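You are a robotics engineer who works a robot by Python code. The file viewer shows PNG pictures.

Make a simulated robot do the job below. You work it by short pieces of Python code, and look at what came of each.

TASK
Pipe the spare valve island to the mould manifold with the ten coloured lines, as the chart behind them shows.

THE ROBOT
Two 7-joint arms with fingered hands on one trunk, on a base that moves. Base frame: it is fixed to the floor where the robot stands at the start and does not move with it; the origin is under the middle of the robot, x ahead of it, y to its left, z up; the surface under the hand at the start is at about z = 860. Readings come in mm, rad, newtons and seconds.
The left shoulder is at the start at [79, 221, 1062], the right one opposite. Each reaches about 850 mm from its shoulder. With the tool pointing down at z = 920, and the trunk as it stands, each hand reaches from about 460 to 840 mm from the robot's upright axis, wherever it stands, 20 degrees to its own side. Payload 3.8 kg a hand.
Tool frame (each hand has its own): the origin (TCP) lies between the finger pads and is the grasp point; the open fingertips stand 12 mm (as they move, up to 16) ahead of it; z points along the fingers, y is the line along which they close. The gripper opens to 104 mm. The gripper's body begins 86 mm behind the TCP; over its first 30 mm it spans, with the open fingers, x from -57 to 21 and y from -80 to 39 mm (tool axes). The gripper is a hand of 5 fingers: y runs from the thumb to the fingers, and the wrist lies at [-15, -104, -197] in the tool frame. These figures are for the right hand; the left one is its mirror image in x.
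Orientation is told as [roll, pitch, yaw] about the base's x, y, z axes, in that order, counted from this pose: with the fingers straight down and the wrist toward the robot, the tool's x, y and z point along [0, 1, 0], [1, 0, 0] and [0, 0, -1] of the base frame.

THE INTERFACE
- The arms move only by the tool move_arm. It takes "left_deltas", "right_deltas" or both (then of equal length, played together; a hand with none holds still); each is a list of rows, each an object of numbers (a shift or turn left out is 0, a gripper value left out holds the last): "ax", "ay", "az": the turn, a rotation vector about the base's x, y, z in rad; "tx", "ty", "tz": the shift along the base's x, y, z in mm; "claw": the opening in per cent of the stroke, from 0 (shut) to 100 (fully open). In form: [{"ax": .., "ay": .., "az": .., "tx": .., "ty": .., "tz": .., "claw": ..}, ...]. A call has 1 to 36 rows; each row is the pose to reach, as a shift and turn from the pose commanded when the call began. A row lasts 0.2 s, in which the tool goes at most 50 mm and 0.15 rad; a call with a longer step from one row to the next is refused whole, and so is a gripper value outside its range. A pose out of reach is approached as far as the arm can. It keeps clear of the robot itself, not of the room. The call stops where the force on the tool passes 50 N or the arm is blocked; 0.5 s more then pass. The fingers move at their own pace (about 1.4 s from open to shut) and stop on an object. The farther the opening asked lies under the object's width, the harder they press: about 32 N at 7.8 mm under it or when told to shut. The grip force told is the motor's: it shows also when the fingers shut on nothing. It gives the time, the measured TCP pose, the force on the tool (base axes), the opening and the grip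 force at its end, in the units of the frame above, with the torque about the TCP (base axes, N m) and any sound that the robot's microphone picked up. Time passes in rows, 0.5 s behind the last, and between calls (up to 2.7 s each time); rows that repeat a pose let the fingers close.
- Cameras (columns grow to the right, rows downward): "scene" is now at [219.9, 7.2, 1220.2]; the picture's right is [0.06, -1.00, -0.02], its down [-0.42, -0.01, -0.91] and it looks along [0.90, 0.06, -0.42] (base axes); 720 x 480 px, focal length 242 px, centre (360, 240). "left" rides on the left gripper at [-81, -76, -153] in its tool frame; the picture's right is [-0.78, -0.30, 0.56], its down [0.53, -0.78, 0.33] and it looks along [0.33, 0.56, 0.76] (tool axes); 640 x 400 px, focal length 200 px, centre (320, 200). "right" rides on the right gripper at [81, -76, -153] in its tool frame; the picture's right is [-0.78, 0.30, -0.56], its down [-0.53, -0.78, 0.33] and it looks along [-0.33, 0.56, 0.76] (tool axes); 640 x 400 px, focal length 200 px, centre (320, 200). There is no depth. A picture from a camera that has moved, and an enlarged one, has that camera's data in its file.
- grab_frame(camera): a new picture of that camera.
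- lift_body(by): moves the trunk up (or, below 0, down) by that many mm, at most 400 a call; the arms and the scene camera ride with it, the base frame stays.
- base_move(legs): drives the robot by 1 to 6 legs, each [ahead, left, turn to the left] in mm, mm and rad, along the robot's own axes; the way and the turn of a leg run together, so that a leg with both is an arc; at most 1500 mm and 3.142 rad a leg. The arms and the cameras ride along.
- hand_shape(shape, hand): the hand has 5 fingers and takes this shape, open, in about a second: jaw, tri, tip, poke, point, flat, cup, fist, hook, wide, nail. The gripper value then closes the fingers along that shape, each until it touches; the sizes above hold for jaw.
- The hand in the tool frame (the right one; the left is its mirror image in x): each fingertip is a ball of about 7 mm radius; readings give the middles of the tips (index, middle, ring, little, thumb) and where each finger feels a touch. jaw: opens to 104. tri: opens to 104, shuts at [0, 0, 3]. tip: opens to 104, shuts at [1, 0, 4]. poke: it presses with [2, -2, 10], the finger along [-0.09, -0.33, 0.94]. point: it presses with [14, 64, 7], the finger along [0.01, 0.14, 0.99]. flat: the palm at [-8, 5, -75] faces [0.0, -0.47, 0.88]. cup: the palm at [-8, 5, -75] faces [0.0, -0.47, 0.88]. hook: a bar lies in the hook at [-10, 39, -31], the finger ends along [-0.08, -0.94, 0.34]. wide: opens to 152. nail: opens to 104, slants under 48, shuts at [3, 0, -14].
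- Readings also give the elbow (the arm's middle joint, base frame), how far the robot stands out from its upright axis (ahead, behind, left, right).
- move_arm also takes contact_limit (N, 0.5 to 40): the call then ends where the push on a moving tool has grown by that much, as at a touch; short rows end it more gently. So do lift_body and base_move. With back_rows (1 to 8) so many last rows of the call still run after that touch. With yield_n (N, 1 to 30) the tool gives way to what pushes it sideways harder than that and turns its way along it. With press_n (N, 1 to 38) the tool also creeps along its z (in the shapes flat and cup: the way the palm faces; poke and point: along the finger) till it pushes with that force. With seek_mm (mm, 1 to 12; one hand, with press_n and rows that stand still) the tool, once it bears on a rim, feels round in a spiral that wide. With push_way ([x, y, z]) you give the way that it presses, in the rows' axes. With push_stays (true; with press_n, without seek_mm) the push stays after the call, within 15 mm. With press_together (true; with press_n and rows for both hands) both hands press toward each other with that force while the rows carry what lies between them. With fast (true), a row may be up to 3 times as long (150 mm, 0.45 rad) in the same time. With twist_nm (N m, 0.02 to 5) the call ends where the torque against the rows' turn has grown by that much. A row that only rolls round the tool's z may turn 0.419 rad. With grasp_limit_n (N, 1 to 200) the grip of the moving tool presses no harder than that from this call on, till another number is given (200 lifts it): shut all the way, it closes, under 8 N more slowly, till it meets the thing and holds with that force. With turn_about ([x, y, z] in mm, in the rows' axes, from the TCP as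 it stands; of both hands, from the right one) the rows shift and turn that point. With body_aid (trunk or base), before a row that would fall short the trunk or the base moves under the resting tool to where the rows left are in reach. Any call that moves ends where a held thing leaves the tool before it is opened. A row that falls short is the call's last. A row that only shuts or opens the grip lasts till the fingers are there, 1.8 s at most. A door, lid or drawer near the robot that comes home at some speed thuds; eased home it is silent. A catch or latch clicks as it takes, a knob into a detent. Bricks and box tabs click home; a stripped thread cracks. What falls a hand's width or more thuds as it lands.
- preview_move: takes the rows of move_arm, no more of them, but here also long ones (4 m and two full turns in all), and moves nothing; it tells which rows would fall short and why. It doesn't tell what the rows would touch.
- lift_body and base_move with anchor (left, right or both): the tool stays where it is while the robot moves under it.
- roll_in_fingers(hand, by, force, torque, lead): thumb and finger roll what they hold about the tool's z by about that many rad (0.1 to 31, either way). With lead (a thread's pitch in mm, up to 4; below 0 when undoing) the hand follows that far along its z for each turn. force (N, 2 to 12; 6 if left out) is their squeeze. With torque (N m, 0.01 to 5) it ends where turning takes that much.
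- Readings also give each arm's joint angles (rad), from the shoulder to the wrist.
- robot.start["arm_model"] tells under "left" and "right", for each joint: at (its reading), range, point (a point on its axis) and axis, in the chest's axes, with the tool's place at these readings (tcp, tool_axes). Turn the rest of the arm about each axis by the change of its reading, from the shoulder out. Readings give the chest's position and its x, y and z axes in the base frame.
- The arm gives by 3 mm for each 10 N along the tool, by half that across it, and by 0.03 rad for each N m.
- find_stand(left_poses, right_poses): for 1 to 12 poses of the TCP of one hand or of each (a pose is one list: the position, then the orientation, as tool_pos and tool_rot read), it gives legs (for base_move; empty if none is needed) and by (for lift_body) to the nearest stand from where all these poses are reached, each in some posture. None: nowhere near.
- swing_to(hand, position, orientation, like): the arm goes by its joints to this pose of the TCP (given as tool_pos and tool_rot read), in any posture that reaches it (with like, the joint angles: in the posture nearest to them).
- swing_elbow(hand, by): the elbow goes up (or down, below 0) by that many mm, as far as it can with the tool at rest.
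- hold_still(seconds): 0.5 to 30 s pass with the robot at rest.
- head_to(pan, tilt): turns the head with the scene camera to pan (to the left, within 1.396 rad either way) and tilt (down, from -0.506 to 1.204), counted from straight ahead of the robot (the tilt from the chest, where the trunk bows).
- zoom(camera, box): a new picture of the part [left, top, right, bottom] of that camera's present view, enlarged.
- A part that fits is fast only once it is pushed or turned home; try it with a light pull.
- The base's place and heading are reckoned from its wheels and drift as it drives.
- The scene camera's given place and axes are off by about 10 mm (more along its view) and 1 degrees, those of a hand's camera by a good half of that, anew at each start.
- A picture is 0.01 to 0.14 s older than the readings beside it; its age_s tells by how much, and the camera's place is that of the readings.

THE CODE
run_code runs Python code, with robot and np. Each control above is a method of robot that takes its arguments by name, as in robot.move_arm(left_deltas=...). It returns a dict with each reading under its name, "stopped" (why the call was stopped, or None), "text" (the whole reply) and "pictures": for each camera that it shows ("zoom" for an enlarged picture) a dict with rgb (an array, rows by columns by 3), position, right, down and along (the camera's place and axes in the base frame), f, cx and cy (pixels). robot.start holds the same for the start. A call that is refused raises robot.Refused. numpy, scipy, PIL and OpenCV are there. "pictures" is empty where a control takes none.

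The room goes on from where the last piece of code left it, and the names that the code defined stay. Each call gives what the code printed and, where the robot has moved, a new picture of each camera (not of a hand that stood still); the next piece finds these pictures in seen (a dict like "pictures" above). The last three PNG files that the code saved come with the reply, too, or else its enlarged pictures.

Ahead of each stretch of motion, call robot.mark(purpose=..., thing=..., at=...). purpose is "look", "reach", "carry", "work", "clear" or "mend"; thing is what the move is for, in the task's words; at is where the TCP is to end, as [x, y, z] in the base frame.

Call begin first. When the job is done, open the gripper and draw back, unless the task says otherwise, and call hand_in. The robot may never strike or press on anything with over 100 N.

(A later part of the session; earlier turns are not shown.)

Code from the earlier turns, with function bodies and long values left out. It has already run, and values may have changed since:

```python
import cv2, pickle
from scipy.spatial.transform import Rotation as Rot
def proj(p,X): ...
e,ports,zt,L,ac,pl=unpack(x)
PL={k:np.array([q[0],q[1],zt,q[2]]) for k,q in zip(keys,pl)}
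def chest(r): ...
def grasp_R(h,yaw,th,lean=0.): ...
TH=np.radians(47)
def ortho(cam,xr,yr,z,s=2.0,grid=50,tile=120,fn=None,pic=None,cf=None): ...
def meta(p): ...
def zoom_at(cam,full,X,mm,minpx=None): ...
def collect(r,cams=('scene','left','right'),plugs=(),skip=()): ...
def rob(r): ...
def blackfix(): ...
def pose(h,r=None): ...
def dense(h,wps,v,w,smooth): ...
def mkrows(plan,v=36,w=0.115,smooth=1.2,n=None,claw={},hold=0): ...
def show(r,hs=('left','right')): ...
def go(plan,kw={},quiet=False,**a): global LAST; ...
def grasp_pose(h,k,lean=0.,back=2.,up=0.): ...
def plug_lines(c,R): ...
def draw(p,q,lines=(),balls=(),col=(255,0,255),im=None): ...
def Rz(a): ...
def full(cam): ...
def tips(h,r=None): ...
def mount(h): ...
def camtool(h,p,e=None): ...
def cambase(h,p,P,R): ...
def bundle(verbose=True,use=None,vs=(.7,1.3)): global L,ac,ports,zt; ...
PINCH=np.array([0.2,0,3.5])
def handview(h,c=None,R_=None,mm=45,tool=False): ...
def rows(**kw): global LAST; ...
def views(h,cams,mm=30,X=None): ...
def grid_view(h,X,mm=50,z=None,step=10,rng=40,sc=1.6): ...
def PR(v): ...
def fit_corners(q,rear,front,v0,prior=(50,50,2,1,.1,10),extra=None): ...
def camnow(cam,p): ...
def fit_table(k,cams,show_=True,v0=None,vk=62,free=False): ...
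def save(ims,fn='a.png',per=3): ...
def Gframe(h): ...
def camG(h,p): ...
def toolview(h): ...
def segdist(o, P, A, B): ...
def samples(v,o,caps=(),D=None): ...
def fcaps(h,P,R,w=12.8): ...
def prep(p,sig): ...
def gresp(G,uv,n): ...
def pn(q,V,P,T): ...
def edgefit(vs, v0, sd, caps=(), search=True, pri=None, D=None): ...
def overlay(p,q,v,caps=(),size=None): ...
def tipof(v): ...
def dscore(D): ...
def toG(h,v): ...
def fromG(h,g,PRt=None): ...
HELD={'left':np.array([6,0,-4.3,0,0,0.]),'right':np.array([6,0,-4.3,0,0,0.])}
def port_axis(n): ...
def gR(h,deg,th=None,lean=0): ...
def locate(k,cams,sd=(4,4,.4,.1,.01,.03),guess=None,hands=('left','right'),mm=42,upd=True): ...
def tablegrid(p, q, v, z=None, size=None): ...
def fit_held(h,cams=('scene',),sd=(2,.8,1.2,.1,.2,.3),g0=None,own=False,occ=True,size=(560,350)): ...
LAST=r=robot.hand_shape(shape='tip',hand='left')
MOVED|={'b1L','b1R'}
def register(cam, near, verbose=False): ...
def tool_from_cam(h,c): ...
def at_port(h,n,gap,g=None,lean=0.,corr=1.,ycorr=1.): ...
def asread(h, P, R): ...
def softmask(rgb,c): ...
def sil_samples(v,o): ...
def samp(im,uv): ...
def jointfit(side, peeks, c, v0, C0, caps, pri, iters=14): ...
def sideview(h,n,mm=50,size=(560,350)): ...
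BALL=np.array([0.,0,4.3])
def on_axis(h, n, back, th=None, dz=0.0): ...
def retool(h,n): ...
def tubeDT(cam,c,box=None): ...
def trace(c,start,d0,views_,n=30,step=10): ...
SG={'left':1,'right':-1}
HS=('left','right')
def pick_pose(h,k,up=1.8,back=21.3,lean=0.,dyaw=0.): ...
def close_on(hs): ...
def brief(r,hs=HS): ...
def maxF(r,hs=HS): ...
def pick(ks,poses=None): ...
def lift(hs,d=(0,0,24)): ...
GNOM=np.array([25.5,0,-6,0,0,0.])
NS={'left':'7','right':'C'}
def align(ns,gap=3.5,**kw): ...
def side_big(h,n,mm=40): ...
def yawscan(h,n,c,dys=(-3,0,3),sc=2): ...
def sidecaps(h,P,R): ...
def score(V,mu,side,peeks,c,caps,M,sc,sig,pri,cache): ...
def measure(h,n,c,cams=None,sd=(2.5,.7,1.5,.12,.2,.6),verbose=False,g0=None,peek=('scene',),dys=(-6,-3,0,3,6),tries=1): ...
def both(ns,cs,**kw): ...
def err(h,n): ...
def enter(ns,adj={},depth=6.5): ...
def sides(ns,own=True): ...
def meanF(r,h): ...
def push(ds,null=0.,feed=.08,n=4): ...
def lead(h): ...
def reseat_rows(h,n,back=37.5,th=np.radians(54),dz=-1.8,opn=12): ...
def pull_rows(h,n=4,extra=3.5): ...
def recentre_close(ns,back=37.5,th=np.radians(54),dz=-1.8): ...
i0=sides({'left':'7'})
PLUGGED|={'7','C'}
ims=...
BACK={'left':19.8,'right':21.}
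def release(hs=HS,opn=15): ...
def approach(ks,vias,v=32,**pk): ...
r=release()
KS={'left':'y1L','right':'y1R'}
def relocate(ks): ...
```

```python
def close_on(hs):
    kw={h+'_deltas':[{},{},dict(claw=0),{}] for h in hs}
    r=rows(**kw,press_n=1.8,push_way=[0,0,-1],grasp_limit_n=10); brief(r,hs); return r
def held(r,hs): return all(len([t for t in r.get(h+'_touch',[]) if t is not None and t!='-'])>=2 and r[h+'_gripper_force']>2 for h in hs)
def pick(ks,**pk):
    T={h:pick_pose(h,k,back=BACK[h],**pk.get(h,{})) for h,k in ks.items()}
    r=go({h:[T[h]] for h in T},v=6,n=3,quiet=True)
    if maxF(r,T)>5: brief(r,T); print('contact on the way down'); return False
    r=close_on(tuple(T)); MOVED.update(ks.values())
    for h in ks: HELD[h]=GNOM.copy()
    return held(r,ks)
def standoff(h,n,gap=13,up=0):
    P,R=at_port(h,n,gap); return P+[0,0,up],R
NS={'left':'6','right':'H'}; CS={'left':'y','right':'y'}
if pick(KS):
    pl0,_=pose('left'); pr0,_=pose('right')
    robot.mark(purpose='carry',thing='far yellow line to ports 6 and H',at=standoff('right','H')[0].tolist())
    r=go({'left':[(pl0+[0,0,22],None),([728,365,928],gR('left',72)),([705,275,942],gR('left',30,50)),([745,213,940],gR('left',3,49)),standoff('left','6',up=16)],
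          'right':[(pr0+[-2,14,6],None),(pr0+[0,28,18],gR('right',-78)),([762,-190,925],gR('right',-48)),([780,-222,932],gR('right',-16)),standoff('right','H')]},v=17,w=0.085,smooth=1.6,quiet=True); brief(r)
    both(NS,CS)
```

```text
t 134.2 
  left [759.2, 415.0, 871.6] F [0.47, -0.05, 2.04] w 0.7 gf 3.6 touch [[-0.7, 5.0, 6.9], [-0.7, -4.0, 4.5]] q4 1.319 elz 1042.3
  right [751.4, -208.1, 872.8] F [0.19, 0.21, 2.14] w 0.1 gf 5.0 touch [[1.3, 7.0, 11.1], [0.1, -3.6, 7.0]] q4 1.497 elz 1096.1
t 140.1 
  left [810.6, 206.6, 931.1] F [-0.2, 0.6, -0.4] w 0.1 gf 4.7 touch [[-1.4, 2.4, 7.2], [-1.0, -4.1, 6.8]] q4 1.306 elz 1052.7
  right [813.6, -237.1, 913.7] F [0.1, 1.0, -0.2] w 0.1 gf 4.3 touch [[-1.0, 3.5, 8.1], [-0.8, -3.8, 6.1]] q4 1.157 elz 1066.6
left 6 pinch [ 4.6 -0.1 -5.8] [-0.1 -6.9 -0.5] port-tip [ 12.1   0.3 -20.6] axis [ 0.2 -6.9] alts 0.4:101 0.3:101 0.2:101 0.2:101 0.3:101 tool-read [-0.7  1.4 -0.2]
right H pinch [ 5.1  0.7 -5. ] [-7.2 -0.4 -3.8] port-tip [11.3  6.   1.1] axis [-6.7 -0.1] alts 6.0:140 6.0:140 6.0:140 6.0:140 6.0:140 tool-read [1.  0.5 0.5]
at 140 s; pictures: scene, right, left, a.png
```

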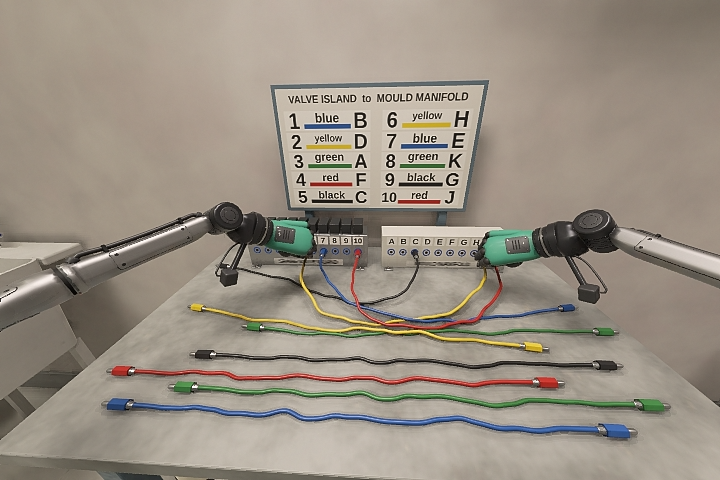

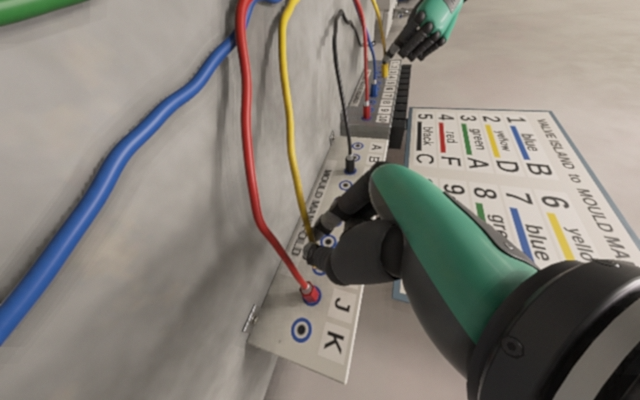

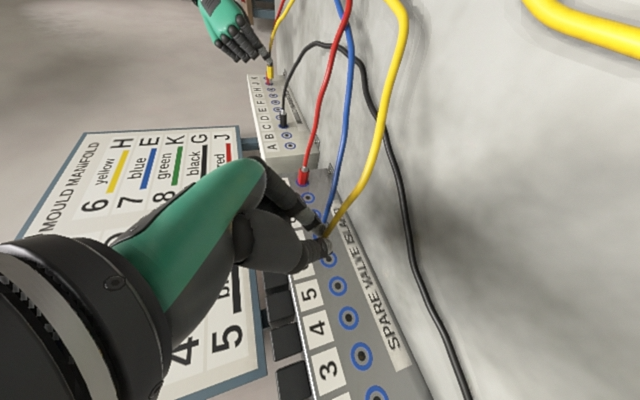

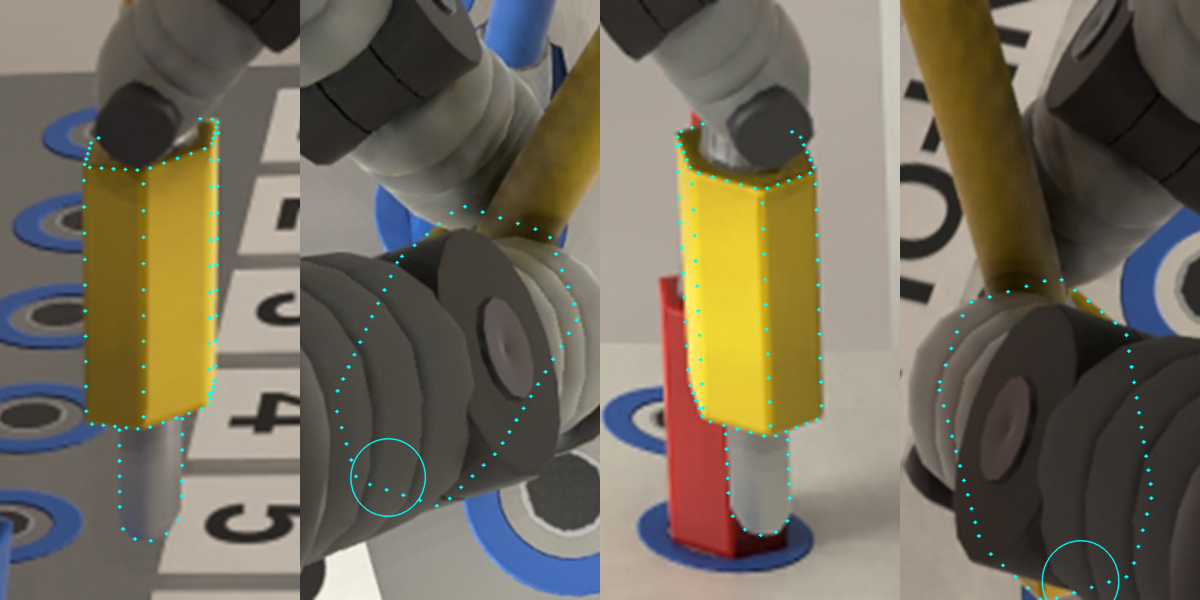

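```python
import inspect
print(NS,CS,PLUGGED)
print(pose('left'),pose('right'))
```

```text
{'left': '6', 'right': 'H'} {'left': 'y', 'right': 'y'} {'C', 'J', '10', '7'}
(array([810.6, 206.6, 931.1]), array([[ 0.68,  0.01,  0.73],
       [ 0.  , -1.  ,  0.01],
       [ 0.73, -0.  , -0.68]])) (array([ 813.6, -237.1,  913.7]), array([[-0.69, -0.01,  0.73],
       [-0.01,  1.  ,  0.01],
       [-0.73,  0.  , -0.69]]))
at 140 s; pictures: none, as the robot has not moved
```

```python
robot.mark(purpose='carry',thing='yellow line, to ports 6 and H',at=[float(x) for x in at_port('left','6',3.5)[0]])
align(NS)
both({'right':'H'},CS,sd=(1.5,.7,1,.08,.06,.2))
retool('left','6'); print(err('left','6'),err('right','H'))
save(sides(NS),'s2.png',per=4)
```

```text
t 141.5 
  left [818.6, 205.9, 917.1] F [0.3, 0.3, 0.7] w 0.1 gf 4.5 touch [[-1.1, 2.2, 6.7], [-1.0, -3.7, 6.9]] q4 1.133 elz 1053.3
  right [821.7, -237.8, 915.4] F [-1.0, -0.1, -0.3] w 0.1 gf 4.6 touch [[-1.4, 4.6, 8.1], [-1.1, -3.6, 5.9]] q4 0.969 elz 1058.8
right H pinch [ 5.1  0.7 -4.9] [-8.1 -0.3 -4.5] port-tip [4.1 0.8 0. ] axis [-0.2 -0.2] alts 0.8:152 0.8:152 0.8:152 0.8:152 0.7:152 tool-read [-0.1  0.2 -0.3]
[ 3.92  0.15 -1.01] [4.09 0.8  0.01]
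at 142 s; pictures: scene, right, left, a.png, s2.png
```

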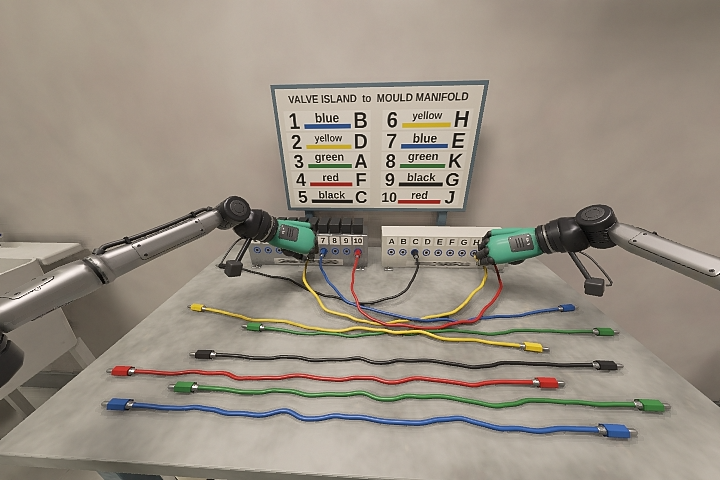

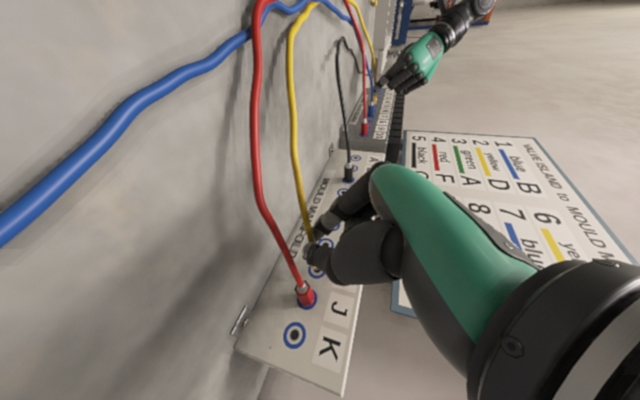

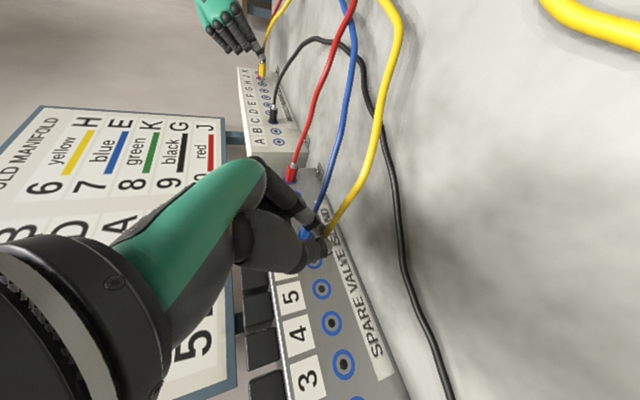

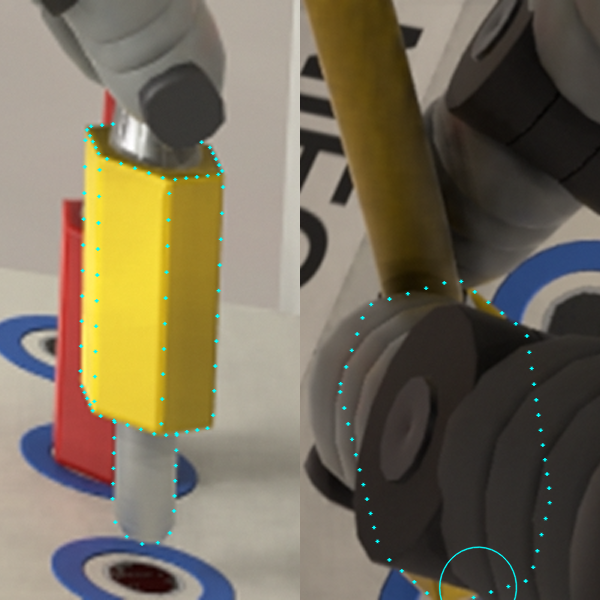

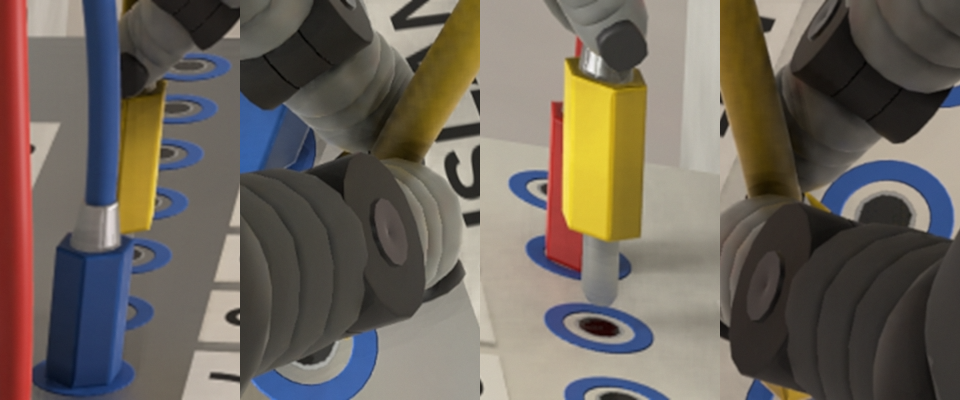

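```python
robot.mark(purpose='work',thing='yellow line, push into ports 6 and H',at=[float(x) for x in pose('left')[0]+[18,0,0]])
enter(NS)
save(sides(NS),'s2.png',per=4)
```

```text
t 143.4 
  left [828.6, 206.4, 916.4] F [-2.2, -0.9, -0.2] w 0.1 gf 6.8 touch [[-2.0, 1.2, 5.9], [-1.1, -5.3, 6.8]] q4 1.063 elz 1053.3
  right [832.0, -236.9, 915.2] F [-3.4, -0.6, 0.7] w 0.1 gf 5.3 touch [[-0.7, 3.8, 7.3], [0.1, -3.2, 6.7]] q4 0.881 elz 1058.4
  travel left [10.   0.5 -0.7] gap was 3.9
  travel right [10.3  0.9 -0.2] gap was 4.1
at 144 s; pictures: scene, right, left, s2.png
```

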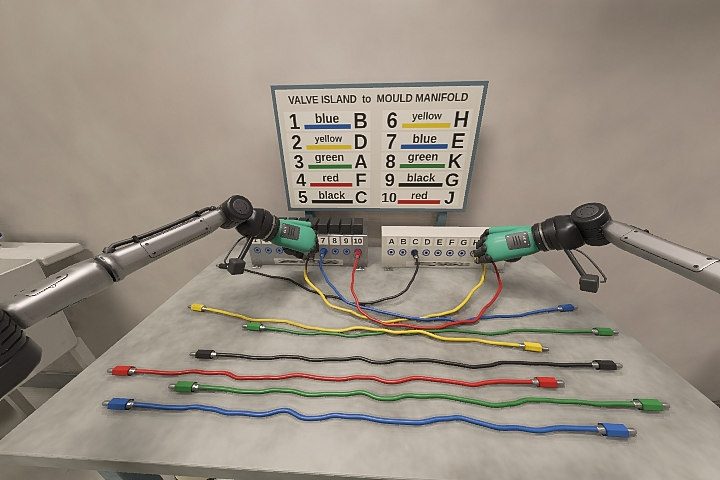

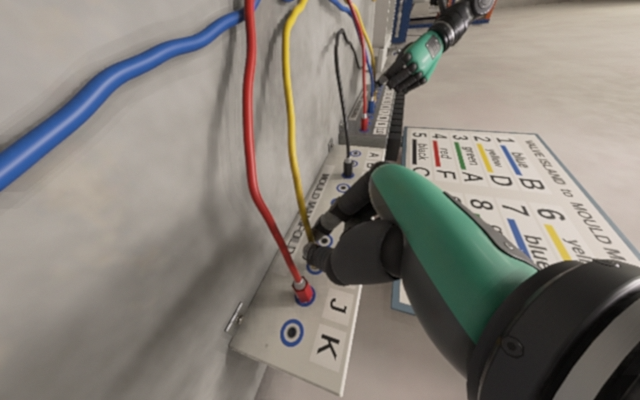

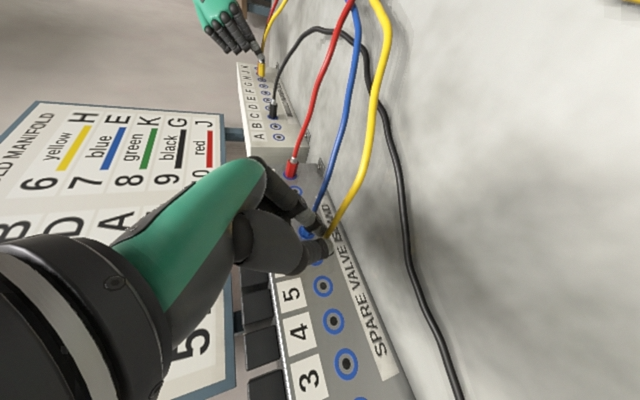

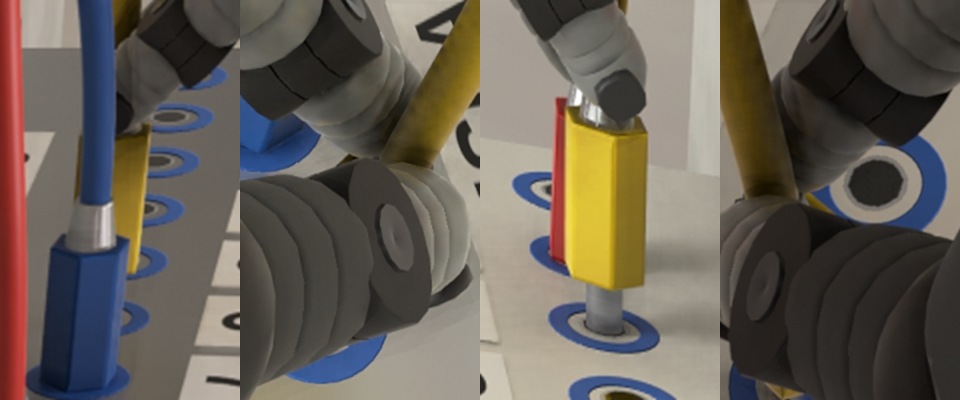

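```python
push({'left':9,'right':9},null=.5)
save(sides(NS),'s2.png',per=4)
```

```text
t 145.2 
  left [834.8, 207.9, 917.4] F [-5.49, -0.43, 0.17] w 0.1 gf 6.2 touch [[-2.1, 2.4, 6.3], [-2.2, -3.7, 7.0]] q4 0.991 elz 1050.7
  right [837.2, -236.9, 915.4] F [-8.51, -0.28, -0.22] w 0.1 gf 5.1 touch [[0.8, 2.8, 7.2], [1.9, -3.8, 5.7]] q4 0.801 elz 1060.2
at 145 s; pictures: scene, right, left, s2.png
```

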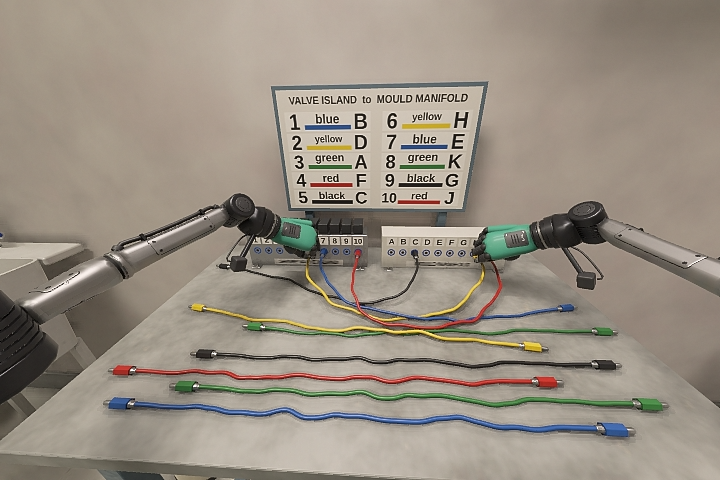

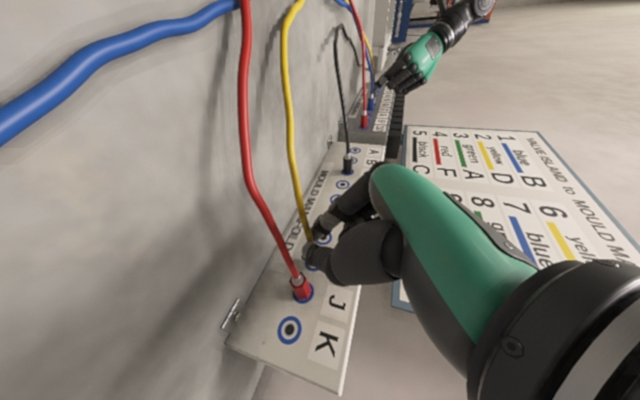

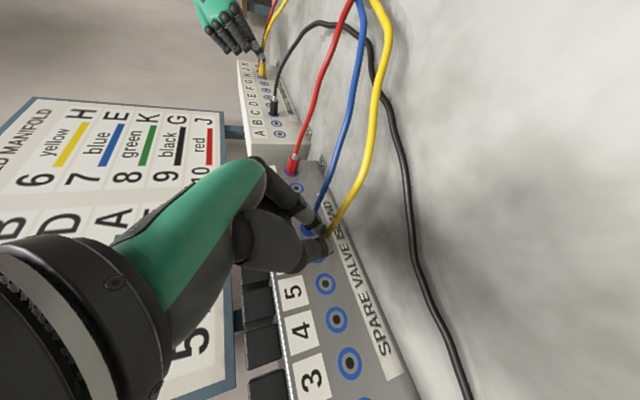

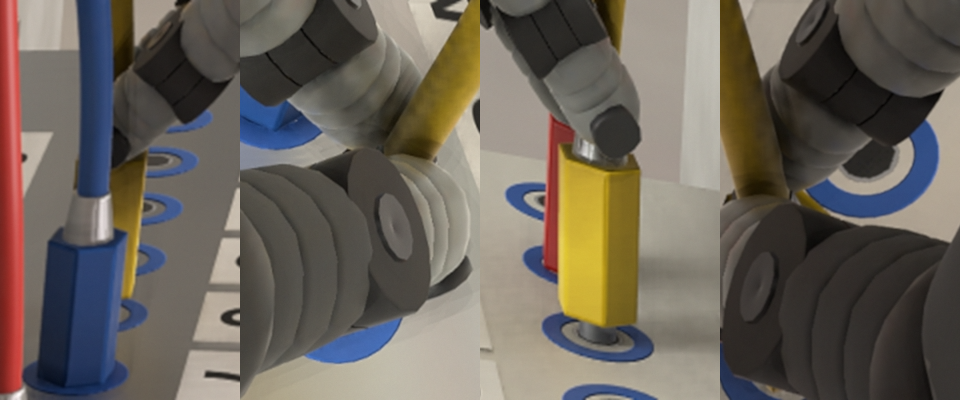

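```python
def push2(ds,null=0.,feed=.08,n=4,down={}):
    kw={}
    for h,d in ds.items():
        F=meanF(LAST,h); cy,cz=np.clip(F[1]*null,-1.5,1.5),np.clip(F[2]*null,-1.2,.6)
        kw[h+'_deltas']=[dict(tx=float(d*s),ty=float(cy*min(2*s,1)+(SG[h]*feed+.011)*d*s),tz=float(cz*min(2*s,1)-down.get(h,0)*s)) for s in list((np.arange(n)+1)/n)+[1,1]]
    r=rows(**kw,grasp_limit_n=12); brief(r,tuple(ds)); return r
push2({'left':11,'right':10},null=.5,down={'left':1.2})
save(sides(NS),'s2.png',per=4)
```

```text
t 146.9  heard: snap, snap
  left [843.1, 205.7, 919.3] F [-12.93, -0.81, 1.79] w 0.1 gf 4.4 touch [[-1.5, 1.9, 6.1], [-4.7, -5.0, 7.6]] q4 0.901 elz 1053.6
  right [843.3, -237.6, 916.5] F [-13.67, 1.25, -1.47] w 0.1 gf 11.9 touch [[2.2, 4.0, 5.7], [1.7, -2.7, 6.2]] q4 0.7 elz 1058.4
at 147 s; pictures: scene, right, left, s2.png
```

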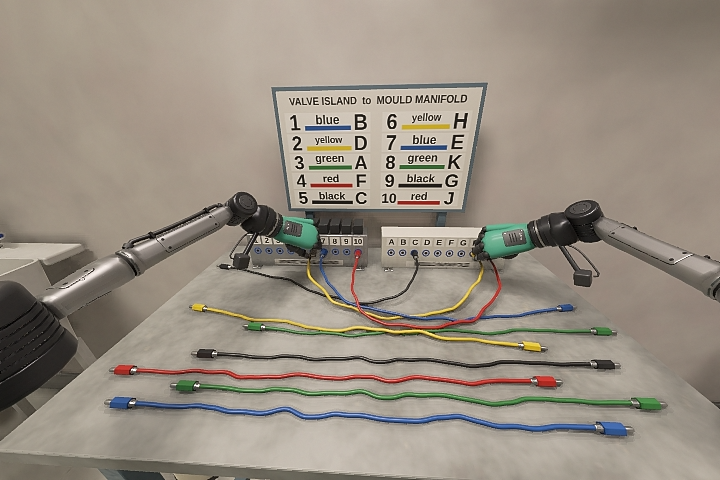

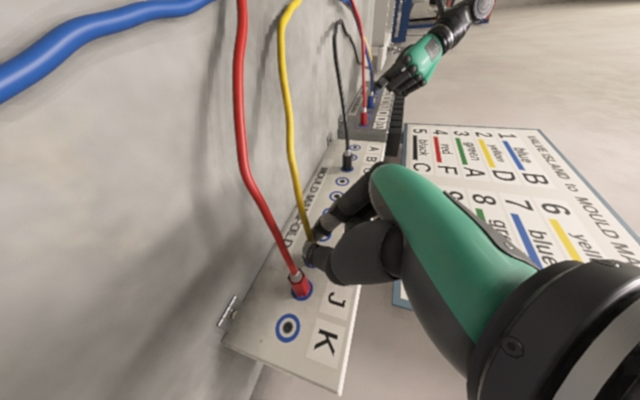

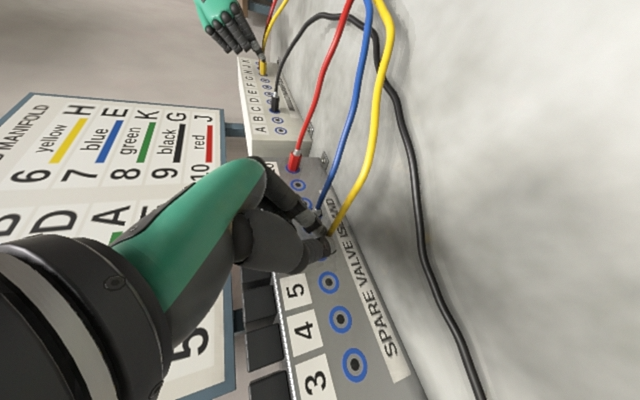

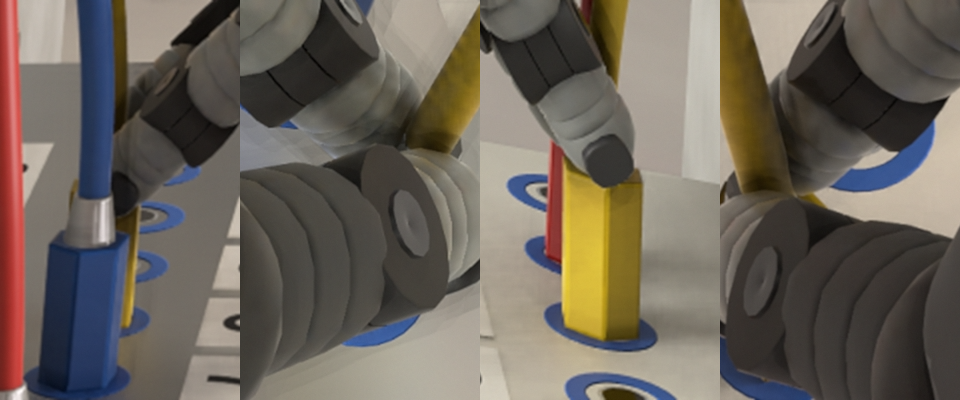

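```python
robot.mark(purpose='work',thing='yellow line, light pull check at 6 and H',at=[float(x) for x in pose('left')[0]-[8,0,0]])
r=rows(left_deltas=pull_rows('left',5),right_deltas=pull_rows('right',5)); brief(r)
save(sides(NS),'s2.png',per=4)
```

```text
t 148.3 
  left [838.9, 208.4, 917.3] F [2.39, -1.14, 2.63] w 0.1 gf 4.9 touch [[-1.9, 1.8, 6.9], [-2.9, -4.7, 6.5]] q4 0.984 elz 1056.1
  right [840.1, -238.5, 914.7] F [1.29, 0.73, 0.09] w 0.1 gf 4.5 touch [[-1.5, 4.0, 8.2], [0.5, -3.5, 6.7]] q4 0.805 elz 1057.1
at 148 s; pictures: scene, right, left, s2.png
```

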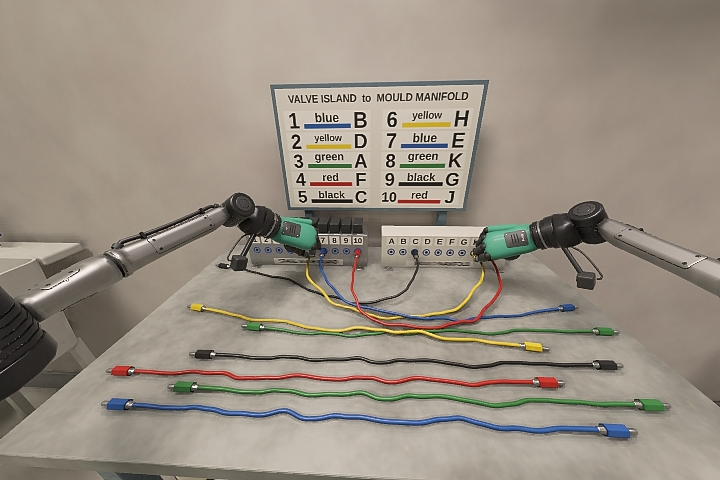

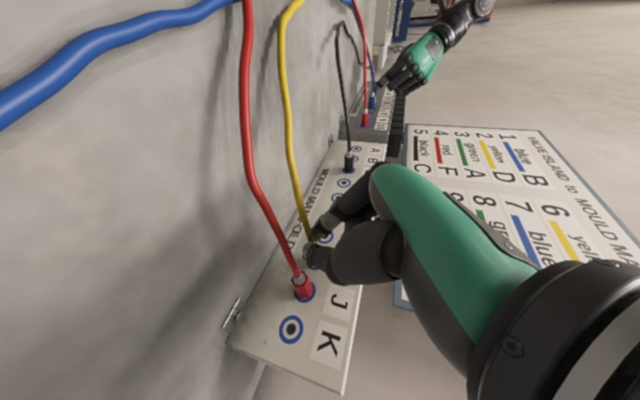

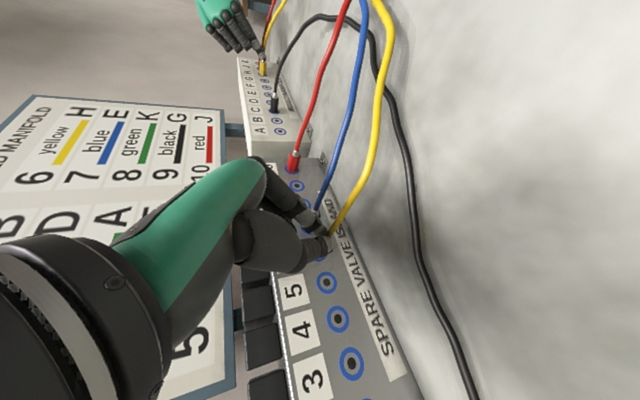

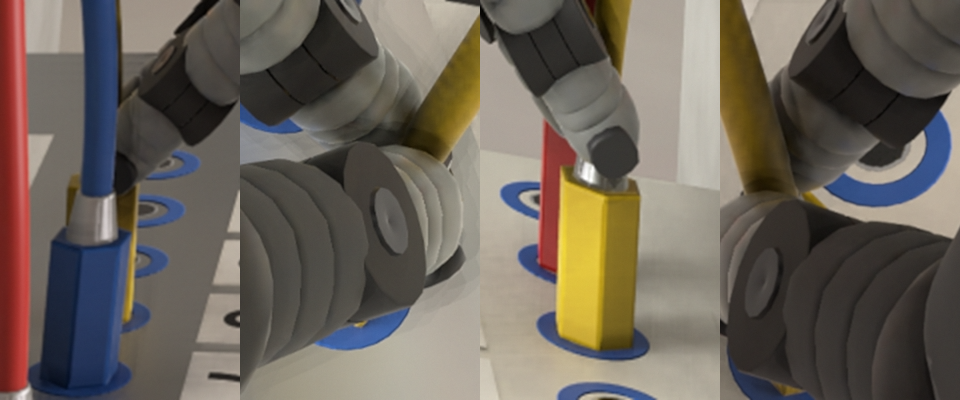

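```python
PLUGGED|={'6','H'}
print({k:(v[:2].round(0),np.degrees(v[3]).round(0)) for k,v in PL.items()})
ims=[]
for k,g in (('k1L',(846,470,86)),('b1R',(725,-385,-80))):
    v,vs,im=locate(k,('scene',),guess=g,sd=(8,8,.4,.2,.01,.03)); ims+=im
save(ims,per=2)
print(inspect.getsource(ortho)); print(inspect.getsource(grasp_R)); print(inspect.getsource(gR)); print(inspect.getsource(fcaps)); print(PINCH,BALL,TH)
ortho('scene',(400,920),(-500,560),zt-3,1.3,'o.png')
```

```text
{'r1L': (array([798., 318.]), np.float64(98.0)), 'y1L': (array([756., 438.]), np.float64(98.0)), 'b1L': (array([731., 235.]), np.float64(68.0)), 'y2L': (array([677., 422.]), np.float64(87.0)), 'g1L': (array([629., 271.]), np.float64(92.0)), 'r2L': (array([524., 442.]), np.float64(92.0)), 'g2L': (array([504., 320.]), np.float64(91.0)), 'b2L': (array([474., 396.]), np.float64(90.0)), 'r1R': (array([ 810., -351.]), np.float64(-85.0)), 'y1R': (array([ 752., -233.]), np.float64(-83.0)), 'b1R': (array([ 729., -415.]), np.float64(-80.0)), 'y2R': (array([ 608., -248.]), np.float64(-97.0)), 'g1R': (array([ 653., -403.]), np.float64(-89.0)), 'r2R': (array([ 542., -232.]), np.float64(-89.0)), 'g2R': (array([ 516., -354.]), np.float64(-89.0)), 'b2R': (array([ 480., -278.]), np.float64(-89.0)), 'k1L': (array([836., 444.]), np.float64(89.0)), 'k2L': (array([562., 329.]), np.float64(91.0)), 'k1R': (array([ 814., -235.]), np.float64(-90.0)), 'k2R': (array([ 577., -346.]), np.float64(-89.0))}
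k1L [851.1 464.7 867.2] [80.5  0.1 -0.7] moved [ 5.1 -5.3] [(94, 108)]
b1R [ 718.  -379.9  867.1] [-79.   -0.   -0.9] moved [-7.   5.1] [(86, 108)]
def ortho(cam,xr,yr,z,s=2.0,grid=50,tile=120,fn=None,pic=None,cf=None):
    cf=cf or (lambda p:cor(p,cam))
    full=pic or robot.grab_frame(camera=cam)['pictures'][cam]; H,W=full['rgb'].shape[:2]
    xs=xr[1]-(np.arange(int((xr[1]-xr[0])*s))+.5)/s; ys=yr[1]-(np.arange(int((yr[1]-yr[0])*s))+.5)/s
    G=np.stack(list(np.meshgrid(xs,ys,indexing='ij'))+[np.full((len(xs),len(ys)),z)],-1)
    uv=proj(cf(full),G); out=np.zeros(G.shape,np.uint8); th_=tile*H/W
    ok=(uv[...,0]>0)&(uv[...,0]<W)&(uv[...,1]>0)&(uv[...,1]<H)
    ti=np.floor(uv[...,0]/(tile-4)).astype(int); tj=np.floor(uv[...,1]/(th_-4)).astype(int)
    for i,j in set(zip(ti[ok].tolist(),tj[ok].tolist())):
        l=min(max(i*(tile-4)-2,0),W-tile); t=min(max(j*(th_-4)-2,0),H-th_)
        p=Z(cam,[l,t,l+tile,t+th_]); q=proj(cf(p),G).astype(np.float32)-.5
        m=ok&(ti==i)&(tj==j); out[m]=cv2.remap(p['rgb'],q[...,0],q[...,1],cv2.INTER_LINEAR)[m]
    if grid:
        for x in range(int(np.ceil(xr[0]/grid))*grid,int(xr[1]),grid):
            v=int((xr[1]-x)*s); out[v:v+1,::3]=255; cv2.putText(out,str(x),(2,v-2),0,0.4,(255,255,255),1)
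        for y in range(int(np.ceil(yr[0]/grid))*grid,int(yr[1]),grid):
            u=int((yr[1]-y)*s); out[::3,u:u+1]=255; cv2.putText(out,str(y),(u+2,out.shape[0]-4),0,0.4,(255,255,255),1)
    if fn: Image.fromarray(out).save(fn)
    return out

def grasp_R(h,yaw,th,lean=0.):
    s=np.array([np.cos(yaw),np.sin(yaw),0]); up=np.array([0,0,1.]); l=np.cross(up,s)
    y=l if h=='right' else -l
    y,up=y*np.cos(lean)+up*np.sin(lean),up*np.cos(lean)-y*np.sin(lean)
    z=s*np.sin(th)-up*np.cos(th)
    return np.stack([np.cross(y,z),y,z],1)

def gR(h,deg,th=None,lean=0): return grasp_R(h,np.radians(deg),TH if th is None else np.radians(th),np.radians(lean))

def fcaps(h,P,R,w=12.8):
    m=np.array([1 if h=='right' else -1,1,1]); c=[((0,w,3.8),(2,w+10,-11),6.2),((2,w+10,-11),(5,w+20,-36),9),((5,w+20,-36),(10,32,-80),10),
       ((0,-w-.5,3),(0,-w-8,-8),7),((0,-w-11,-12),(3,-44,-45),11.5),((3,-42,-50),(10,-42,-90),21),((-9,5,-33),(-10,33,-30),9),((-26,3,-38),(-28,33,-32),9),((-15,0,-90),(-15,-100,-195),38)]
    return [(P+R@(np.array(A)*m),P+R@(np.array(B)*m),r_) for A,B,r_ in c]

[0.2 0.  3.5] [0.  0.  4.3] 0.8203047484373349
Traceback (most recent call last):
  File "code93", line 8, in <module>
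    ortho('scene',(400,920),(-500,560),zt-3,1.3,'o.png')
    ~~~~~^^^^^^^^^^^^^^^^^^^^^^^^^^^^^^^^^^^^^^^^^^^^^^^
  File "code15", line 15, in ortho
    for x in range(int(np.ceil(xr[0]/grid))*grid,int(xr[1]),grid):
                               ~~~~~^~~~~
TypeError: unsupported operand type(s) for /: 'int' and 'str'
at 148 s; pictures: a.png
```

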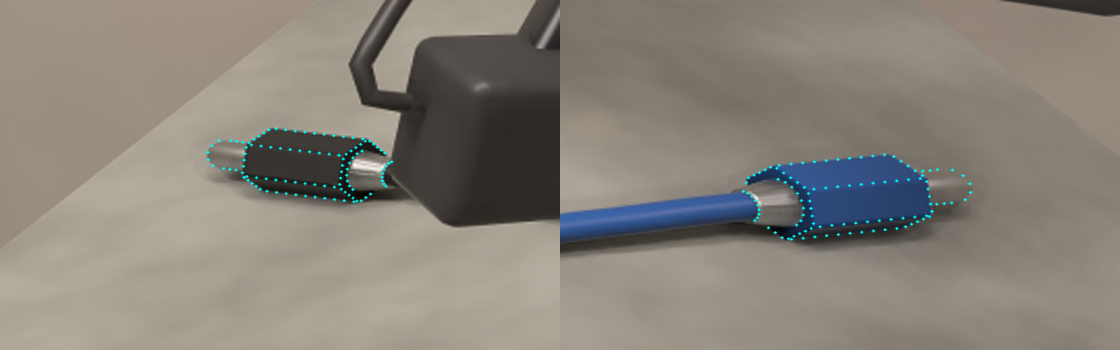

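```python
ortho('scene',(400,920),(-500,560),zt-3,1.3,fn='o.png')
for dy in (0,-10,-15,-20):
  for ln in (0,-8,8):
    P,R=pick_pose('left','k1L',back=BACK['left'],dyaw=dy,lean=ln)
    caps=fcaps('left',P,R,w=15)
    # clearance to island box x>=873,y<=395,z<=975
    d=[]
    for A,B,r_ in caps:
        X=A+np.linspace(0,1,20)[:,None]*(B-A); e=np.stack([np.maximum(873-X[:,0],0),np.maximum(X[:,1]-397,0),np.maximum(X[:,2]-975,0)],1)
        d.append(np.linalg.norm(e,axis=1).min()-r_)
    print(dy,ln,P.round(0),np.round(d,0),'wrist',(P+R@[15,-104,-197]).round(0))
print(ports['1'],ports['5'],ports['E'])
print(LAST['text'][:3000])
```

```text
0 0 [847. 442. 871.] [ 26.   1. -10.  58.  55.  54.  16.  27.  -3.] wrist [ 723.  328. 1017.]
0 -8 [848. 442. 871.] [ 26.   1. -10.  57.  54.  48.  15.  25. -13.] wrist [ 744.  324. 1030.]
0 8 [847. 443. 871.] [26.  2. -7. 57. 56. 58. 17. 28.  7.] wrist [ 703.  331. 1001.]
-10 0 [847. 443. 871.] [23. -2. -5. 59. 59. 61. 11. 21.  7.] wrist [ 704.  351. 1017.]
-10 -8 [847. 442. 871.] [22. -4. -8. 59. 58. 56. 10. 20. -3.] wrist [ 724.  344. 1030.]
-10 8 [847. 443. 871.] [23.  1. -1. 59. 60. 65. 13. 24. 16.] wrist [ 686.  358. 1001.]
-15 0 [847. 443. 871.] [22. -1. -2. 60. 61. 64.  9. 19. 11.] wrist [ 696.  364. 1017.]
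-15 -8 [847. 443. 871.] [21. -4. -5. 60. 59. 59.  8. 17.  2.] wrist [ 716.  355. 1030.]
-15 8 [846. 443. 871.] [22.  3.  2. 60. 62. 69. 12. 22. 21.] wrist [ 679.  372. 1001.]
-20 0 [846. 443. 871.] [21.  2.  1. 61. 62. 67.  8. 17. 16.] wrist [ 690.  378. 1017.]
-20 -8 [847. 443. 871.] [20. -1. -2. 61. 61. 62.  6. 14.  7.] wrist [ 709.  367. 1030.]
-20 8 [846. 443. 871.] [22.  6.  5. 61. 64. 72. 12. 21. 25.] wrist [ 673.  387. 1001.]
[873.74 368.44 910.38] [875.   240.45 910.38] [ 878.8  -139.55  910.38]
time: 148.3
left_tool_pos: [838.9, 208.4, 917.3]
left_tool_rot: [0.702, -0.001, -1.558]
left_wrist_force: [1.9, -1.1, 3.1]
left_mean force: [2.39, -1.14, 2.63]
left_moment: [-0.01, -0.01, -0.01]
left_grip_width: 0.1
left_gripper_force: 4.9
left_shape: tip
left_fingertips: [[-0.8, 5.5, 5.0], [7.6, -2.7, -53.2], [25.2, -5.9, -61.2], [37.3, -6.9, -67.1], [-1.5, -8.7, 4.4]]
left_touch: [[-1.9, 1.8, 6.9], -, -, -, [-2.9, -4.7, 6.5]]
left_joint angles: [1.765, 0.627, -1.417, 0.984, 1.986, -0.869, -1.627]
left_elbow: [406.6, 393.4, 1056.1]
right_tool_pos: [840.1, -238.5, 914.7]
right_tool_rot: [-0.818, -0.001, 1.705]
right_wrist_force: [1.6, -0.8, -0.2]
right_mean force: [1.29, 0.73, 0.09]
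right_moment: [0.03, -0.05, 0.0]
right_grip_width: 0.1
right_gripper_force: 4.5
right_shape: tip
right_fingertips: [[1.4, 7.0, 4.8], [-7.8, -2.3, -57.5], [-25.4, -5.4, -64.2], [-36.3, -6.0, -68.3], [-0.3, -8.9, 2.6]]
right_touch: [[-1.5, 4.0, 8.2], -, -, -, [0.5, -3.5, 6.7]]
right_joint angles: [1.775, 0.705, -1.487, 0.805, 2.353, -0.99, -2.154]
right_elbow: [394.6, -363.3, 1057.1]
left joints allow a turn about the tool's z of: [0.698, -0.524]
right joints allow a turn about the tool's z of: [1.571, -0.698]
trunk travel left (down, up): [-150.0, 306.0]
robot x, y, heading: [73.1, 18.1, 0.004]
stands out: [786.0, 366.0, 434.0, 446.0]
chest position: [112.9, 24.4, 1073.6]
chest axes: [[0.9702, -0.0001, -0.2423], [0.0002, 1.0, 0.0002], [0.2423, -0.0003, 0.9702]]
head pan, tilt: [0.066, 0.188]
at 148 s; pictures: o.png
```

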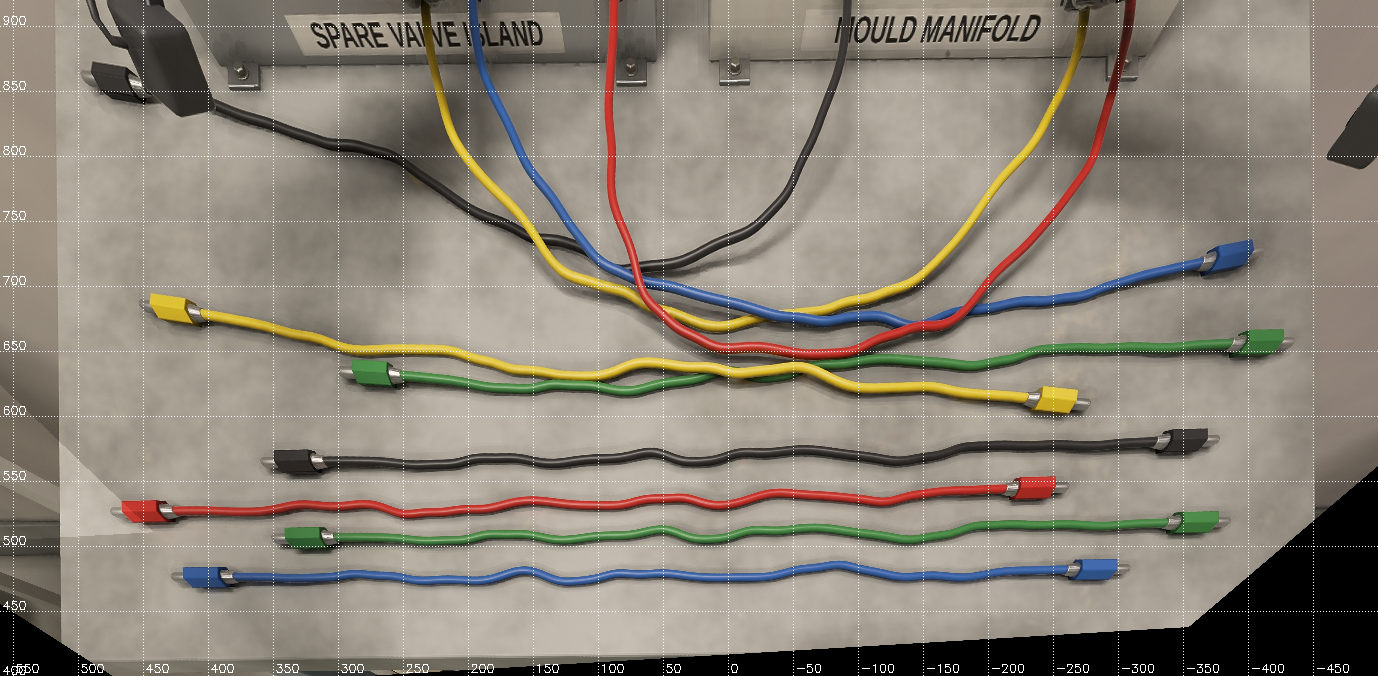

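```python
BOXES=[(np.array([873,52,850.]),np.array([960,395,985.])),(np.array([876,-330,850.]),np.array([960,18,960.]))]
def clear(h,P,R,w=15):
    d=[]
    for A,B,r_ in fcaps(h,P,R,w=w):
        X=A+np.linspace(0,1,12)[:,None]*(B-A)
        d.append(min(np.linalg.norm(np.maximum(np.maximum(lo-X,X-hi),0),axis=1).min() for lo,hi in BOXES)-r_)
    return min(d)
def along(plan,**a):
    rw=mkrows(plan,**a); out={}
    for h in plan:
        p0,R0_=pose(h); out[h]=[(p0+[x['tx'],x['ty'],x['tz']],Rot.from_rotvec([x['ax'],x['ay'],x['az']]).as_matrix()@R0_) for x in rw[h+'_deltas']]
    return rw,out
def check(plan,**a):
    rw,o=along(plan,**a)
    for h in o: print(h,len(o[h]),'clear',[int(clear(h,*x)) for x in o[h]])
    print(robot.preview_move(**rw)['text'][:900])
KS={'left':'k1L','right':'b1R'}; PK={'left':dict(dyaw=-14,lean=4)}
T={h:pick_pose(h,k,back=BACK[h],**PK.get(h,{})) for h,k in KS.items()}
V={'left':[(np.array([812,300,955.]),gR('left',20)),(np.array([826,420,945.]),gR('left',55))],'right':[(np.array([775,-290,965.]),gR('right',-30))]}
check({h:[(pose(h)[0]+[-12,0,30],pose(h)[1])]+V[h]+[(T[h][0]+[0,0,45],T[h][1]),(T[h][0]+[0,0,9],T[h][1]),T[h]] for h in T},v=32,smooth=1.5)
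p=zoom_at('scene',full('scene'),np.array([873,393,900.]),120); q=camnow('scene',p)
im=p['rgb'].copy()
for z in (861,880,900,920,940,960,980):
    u=proj(q,np.array([873,395,z])); cv2.circle(im,(int(u[0]),int(u[1])),2,(255,0,0),-1)
save([im])
```

```text
left 18 clear [27, 33, 38, 40, 43, 44, 41, 36, 31, 26, 22, 17, 12, 9, 3, 0, 0, 0]
right 18 clear [29, 37, 48, 56, 63, 70, 78, 85, 92, 94, 97, 101, 106, 111, 117, 122, 122, 122]
every row is in reach
left fingertips at the last pose, as now bent (base frame): [[853.0, 443.0, 865.0], [828.0, 414.0, 911.0], [826.0, 421.0, 928.0], [826.0, 426.0, 941.0], [839.0, 448.0, 865.0]]
right fingertips at the last pose, as now bent (base frame): [[721.0, -358.0, 868.0], [704.0, -321.0, 917.0], [702.0, -328.0, 934.0], [702.0, -332.0, 946.0], [704.0, -360.0, 870.0]]
at 148 s; pictures: scene, a.png
```

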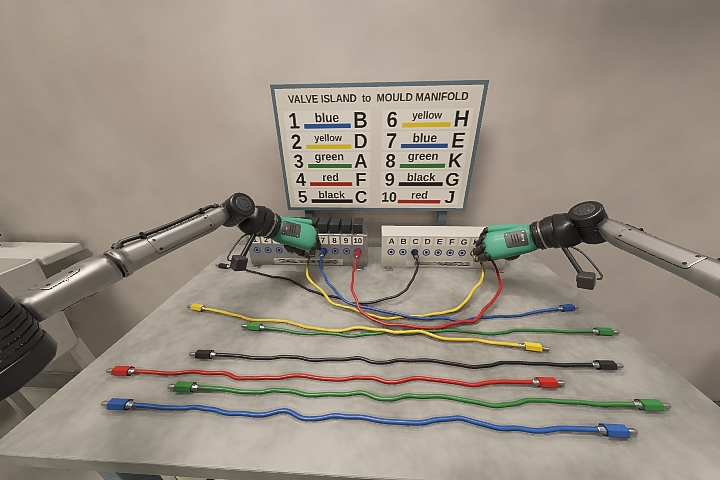

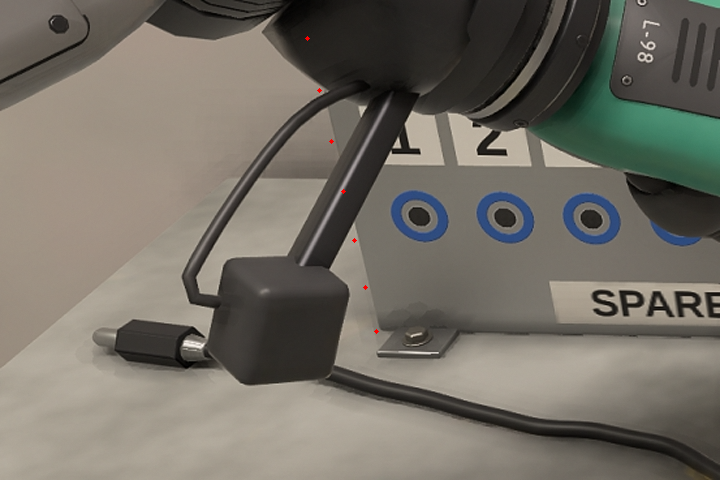

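```python
PK={'left':dict(dyaw=-17,lean=4)}
robot.mark(purpose='clear',thing='yellow line in 6 and H',at=[float(x) for x in pose('left')[0]+[-12,0,30]])
release()
robot.mark(purpose='reach',thing='black line (loose left plug) and blue line (loose right plug)',at=[float(x) for x in pick_pose('left','k1L',back=BACK['left'],**PK['left'])[0]])
approach(KS,V,**PK)
save(relocate(KS),per=2)
```

```text
t 153.5 
  left [845.7, 440.1, 882.0] F [0.3, 0.2, 0.4] w 14.7 gf 0.0 touch [] q4 1.18 elz 1059.2
  right [712.4, -357.5, 880.8] F [-0.4, 0.2, 0.3] w 15.8 gf 0.0 touch [] q4 1.778 elz 1110.3
k1L [852.1 465.2 867.6] [80.4 -0.  -0.8] moved [1.  0.5] [(49, 52)]
b1R [ 718.8 -379.5  867.2] [-78.7   0.    0.3] moved [0.9 0.4] [(59, 72)]
at 153 s; pictures: scene, right, left, a.png
```

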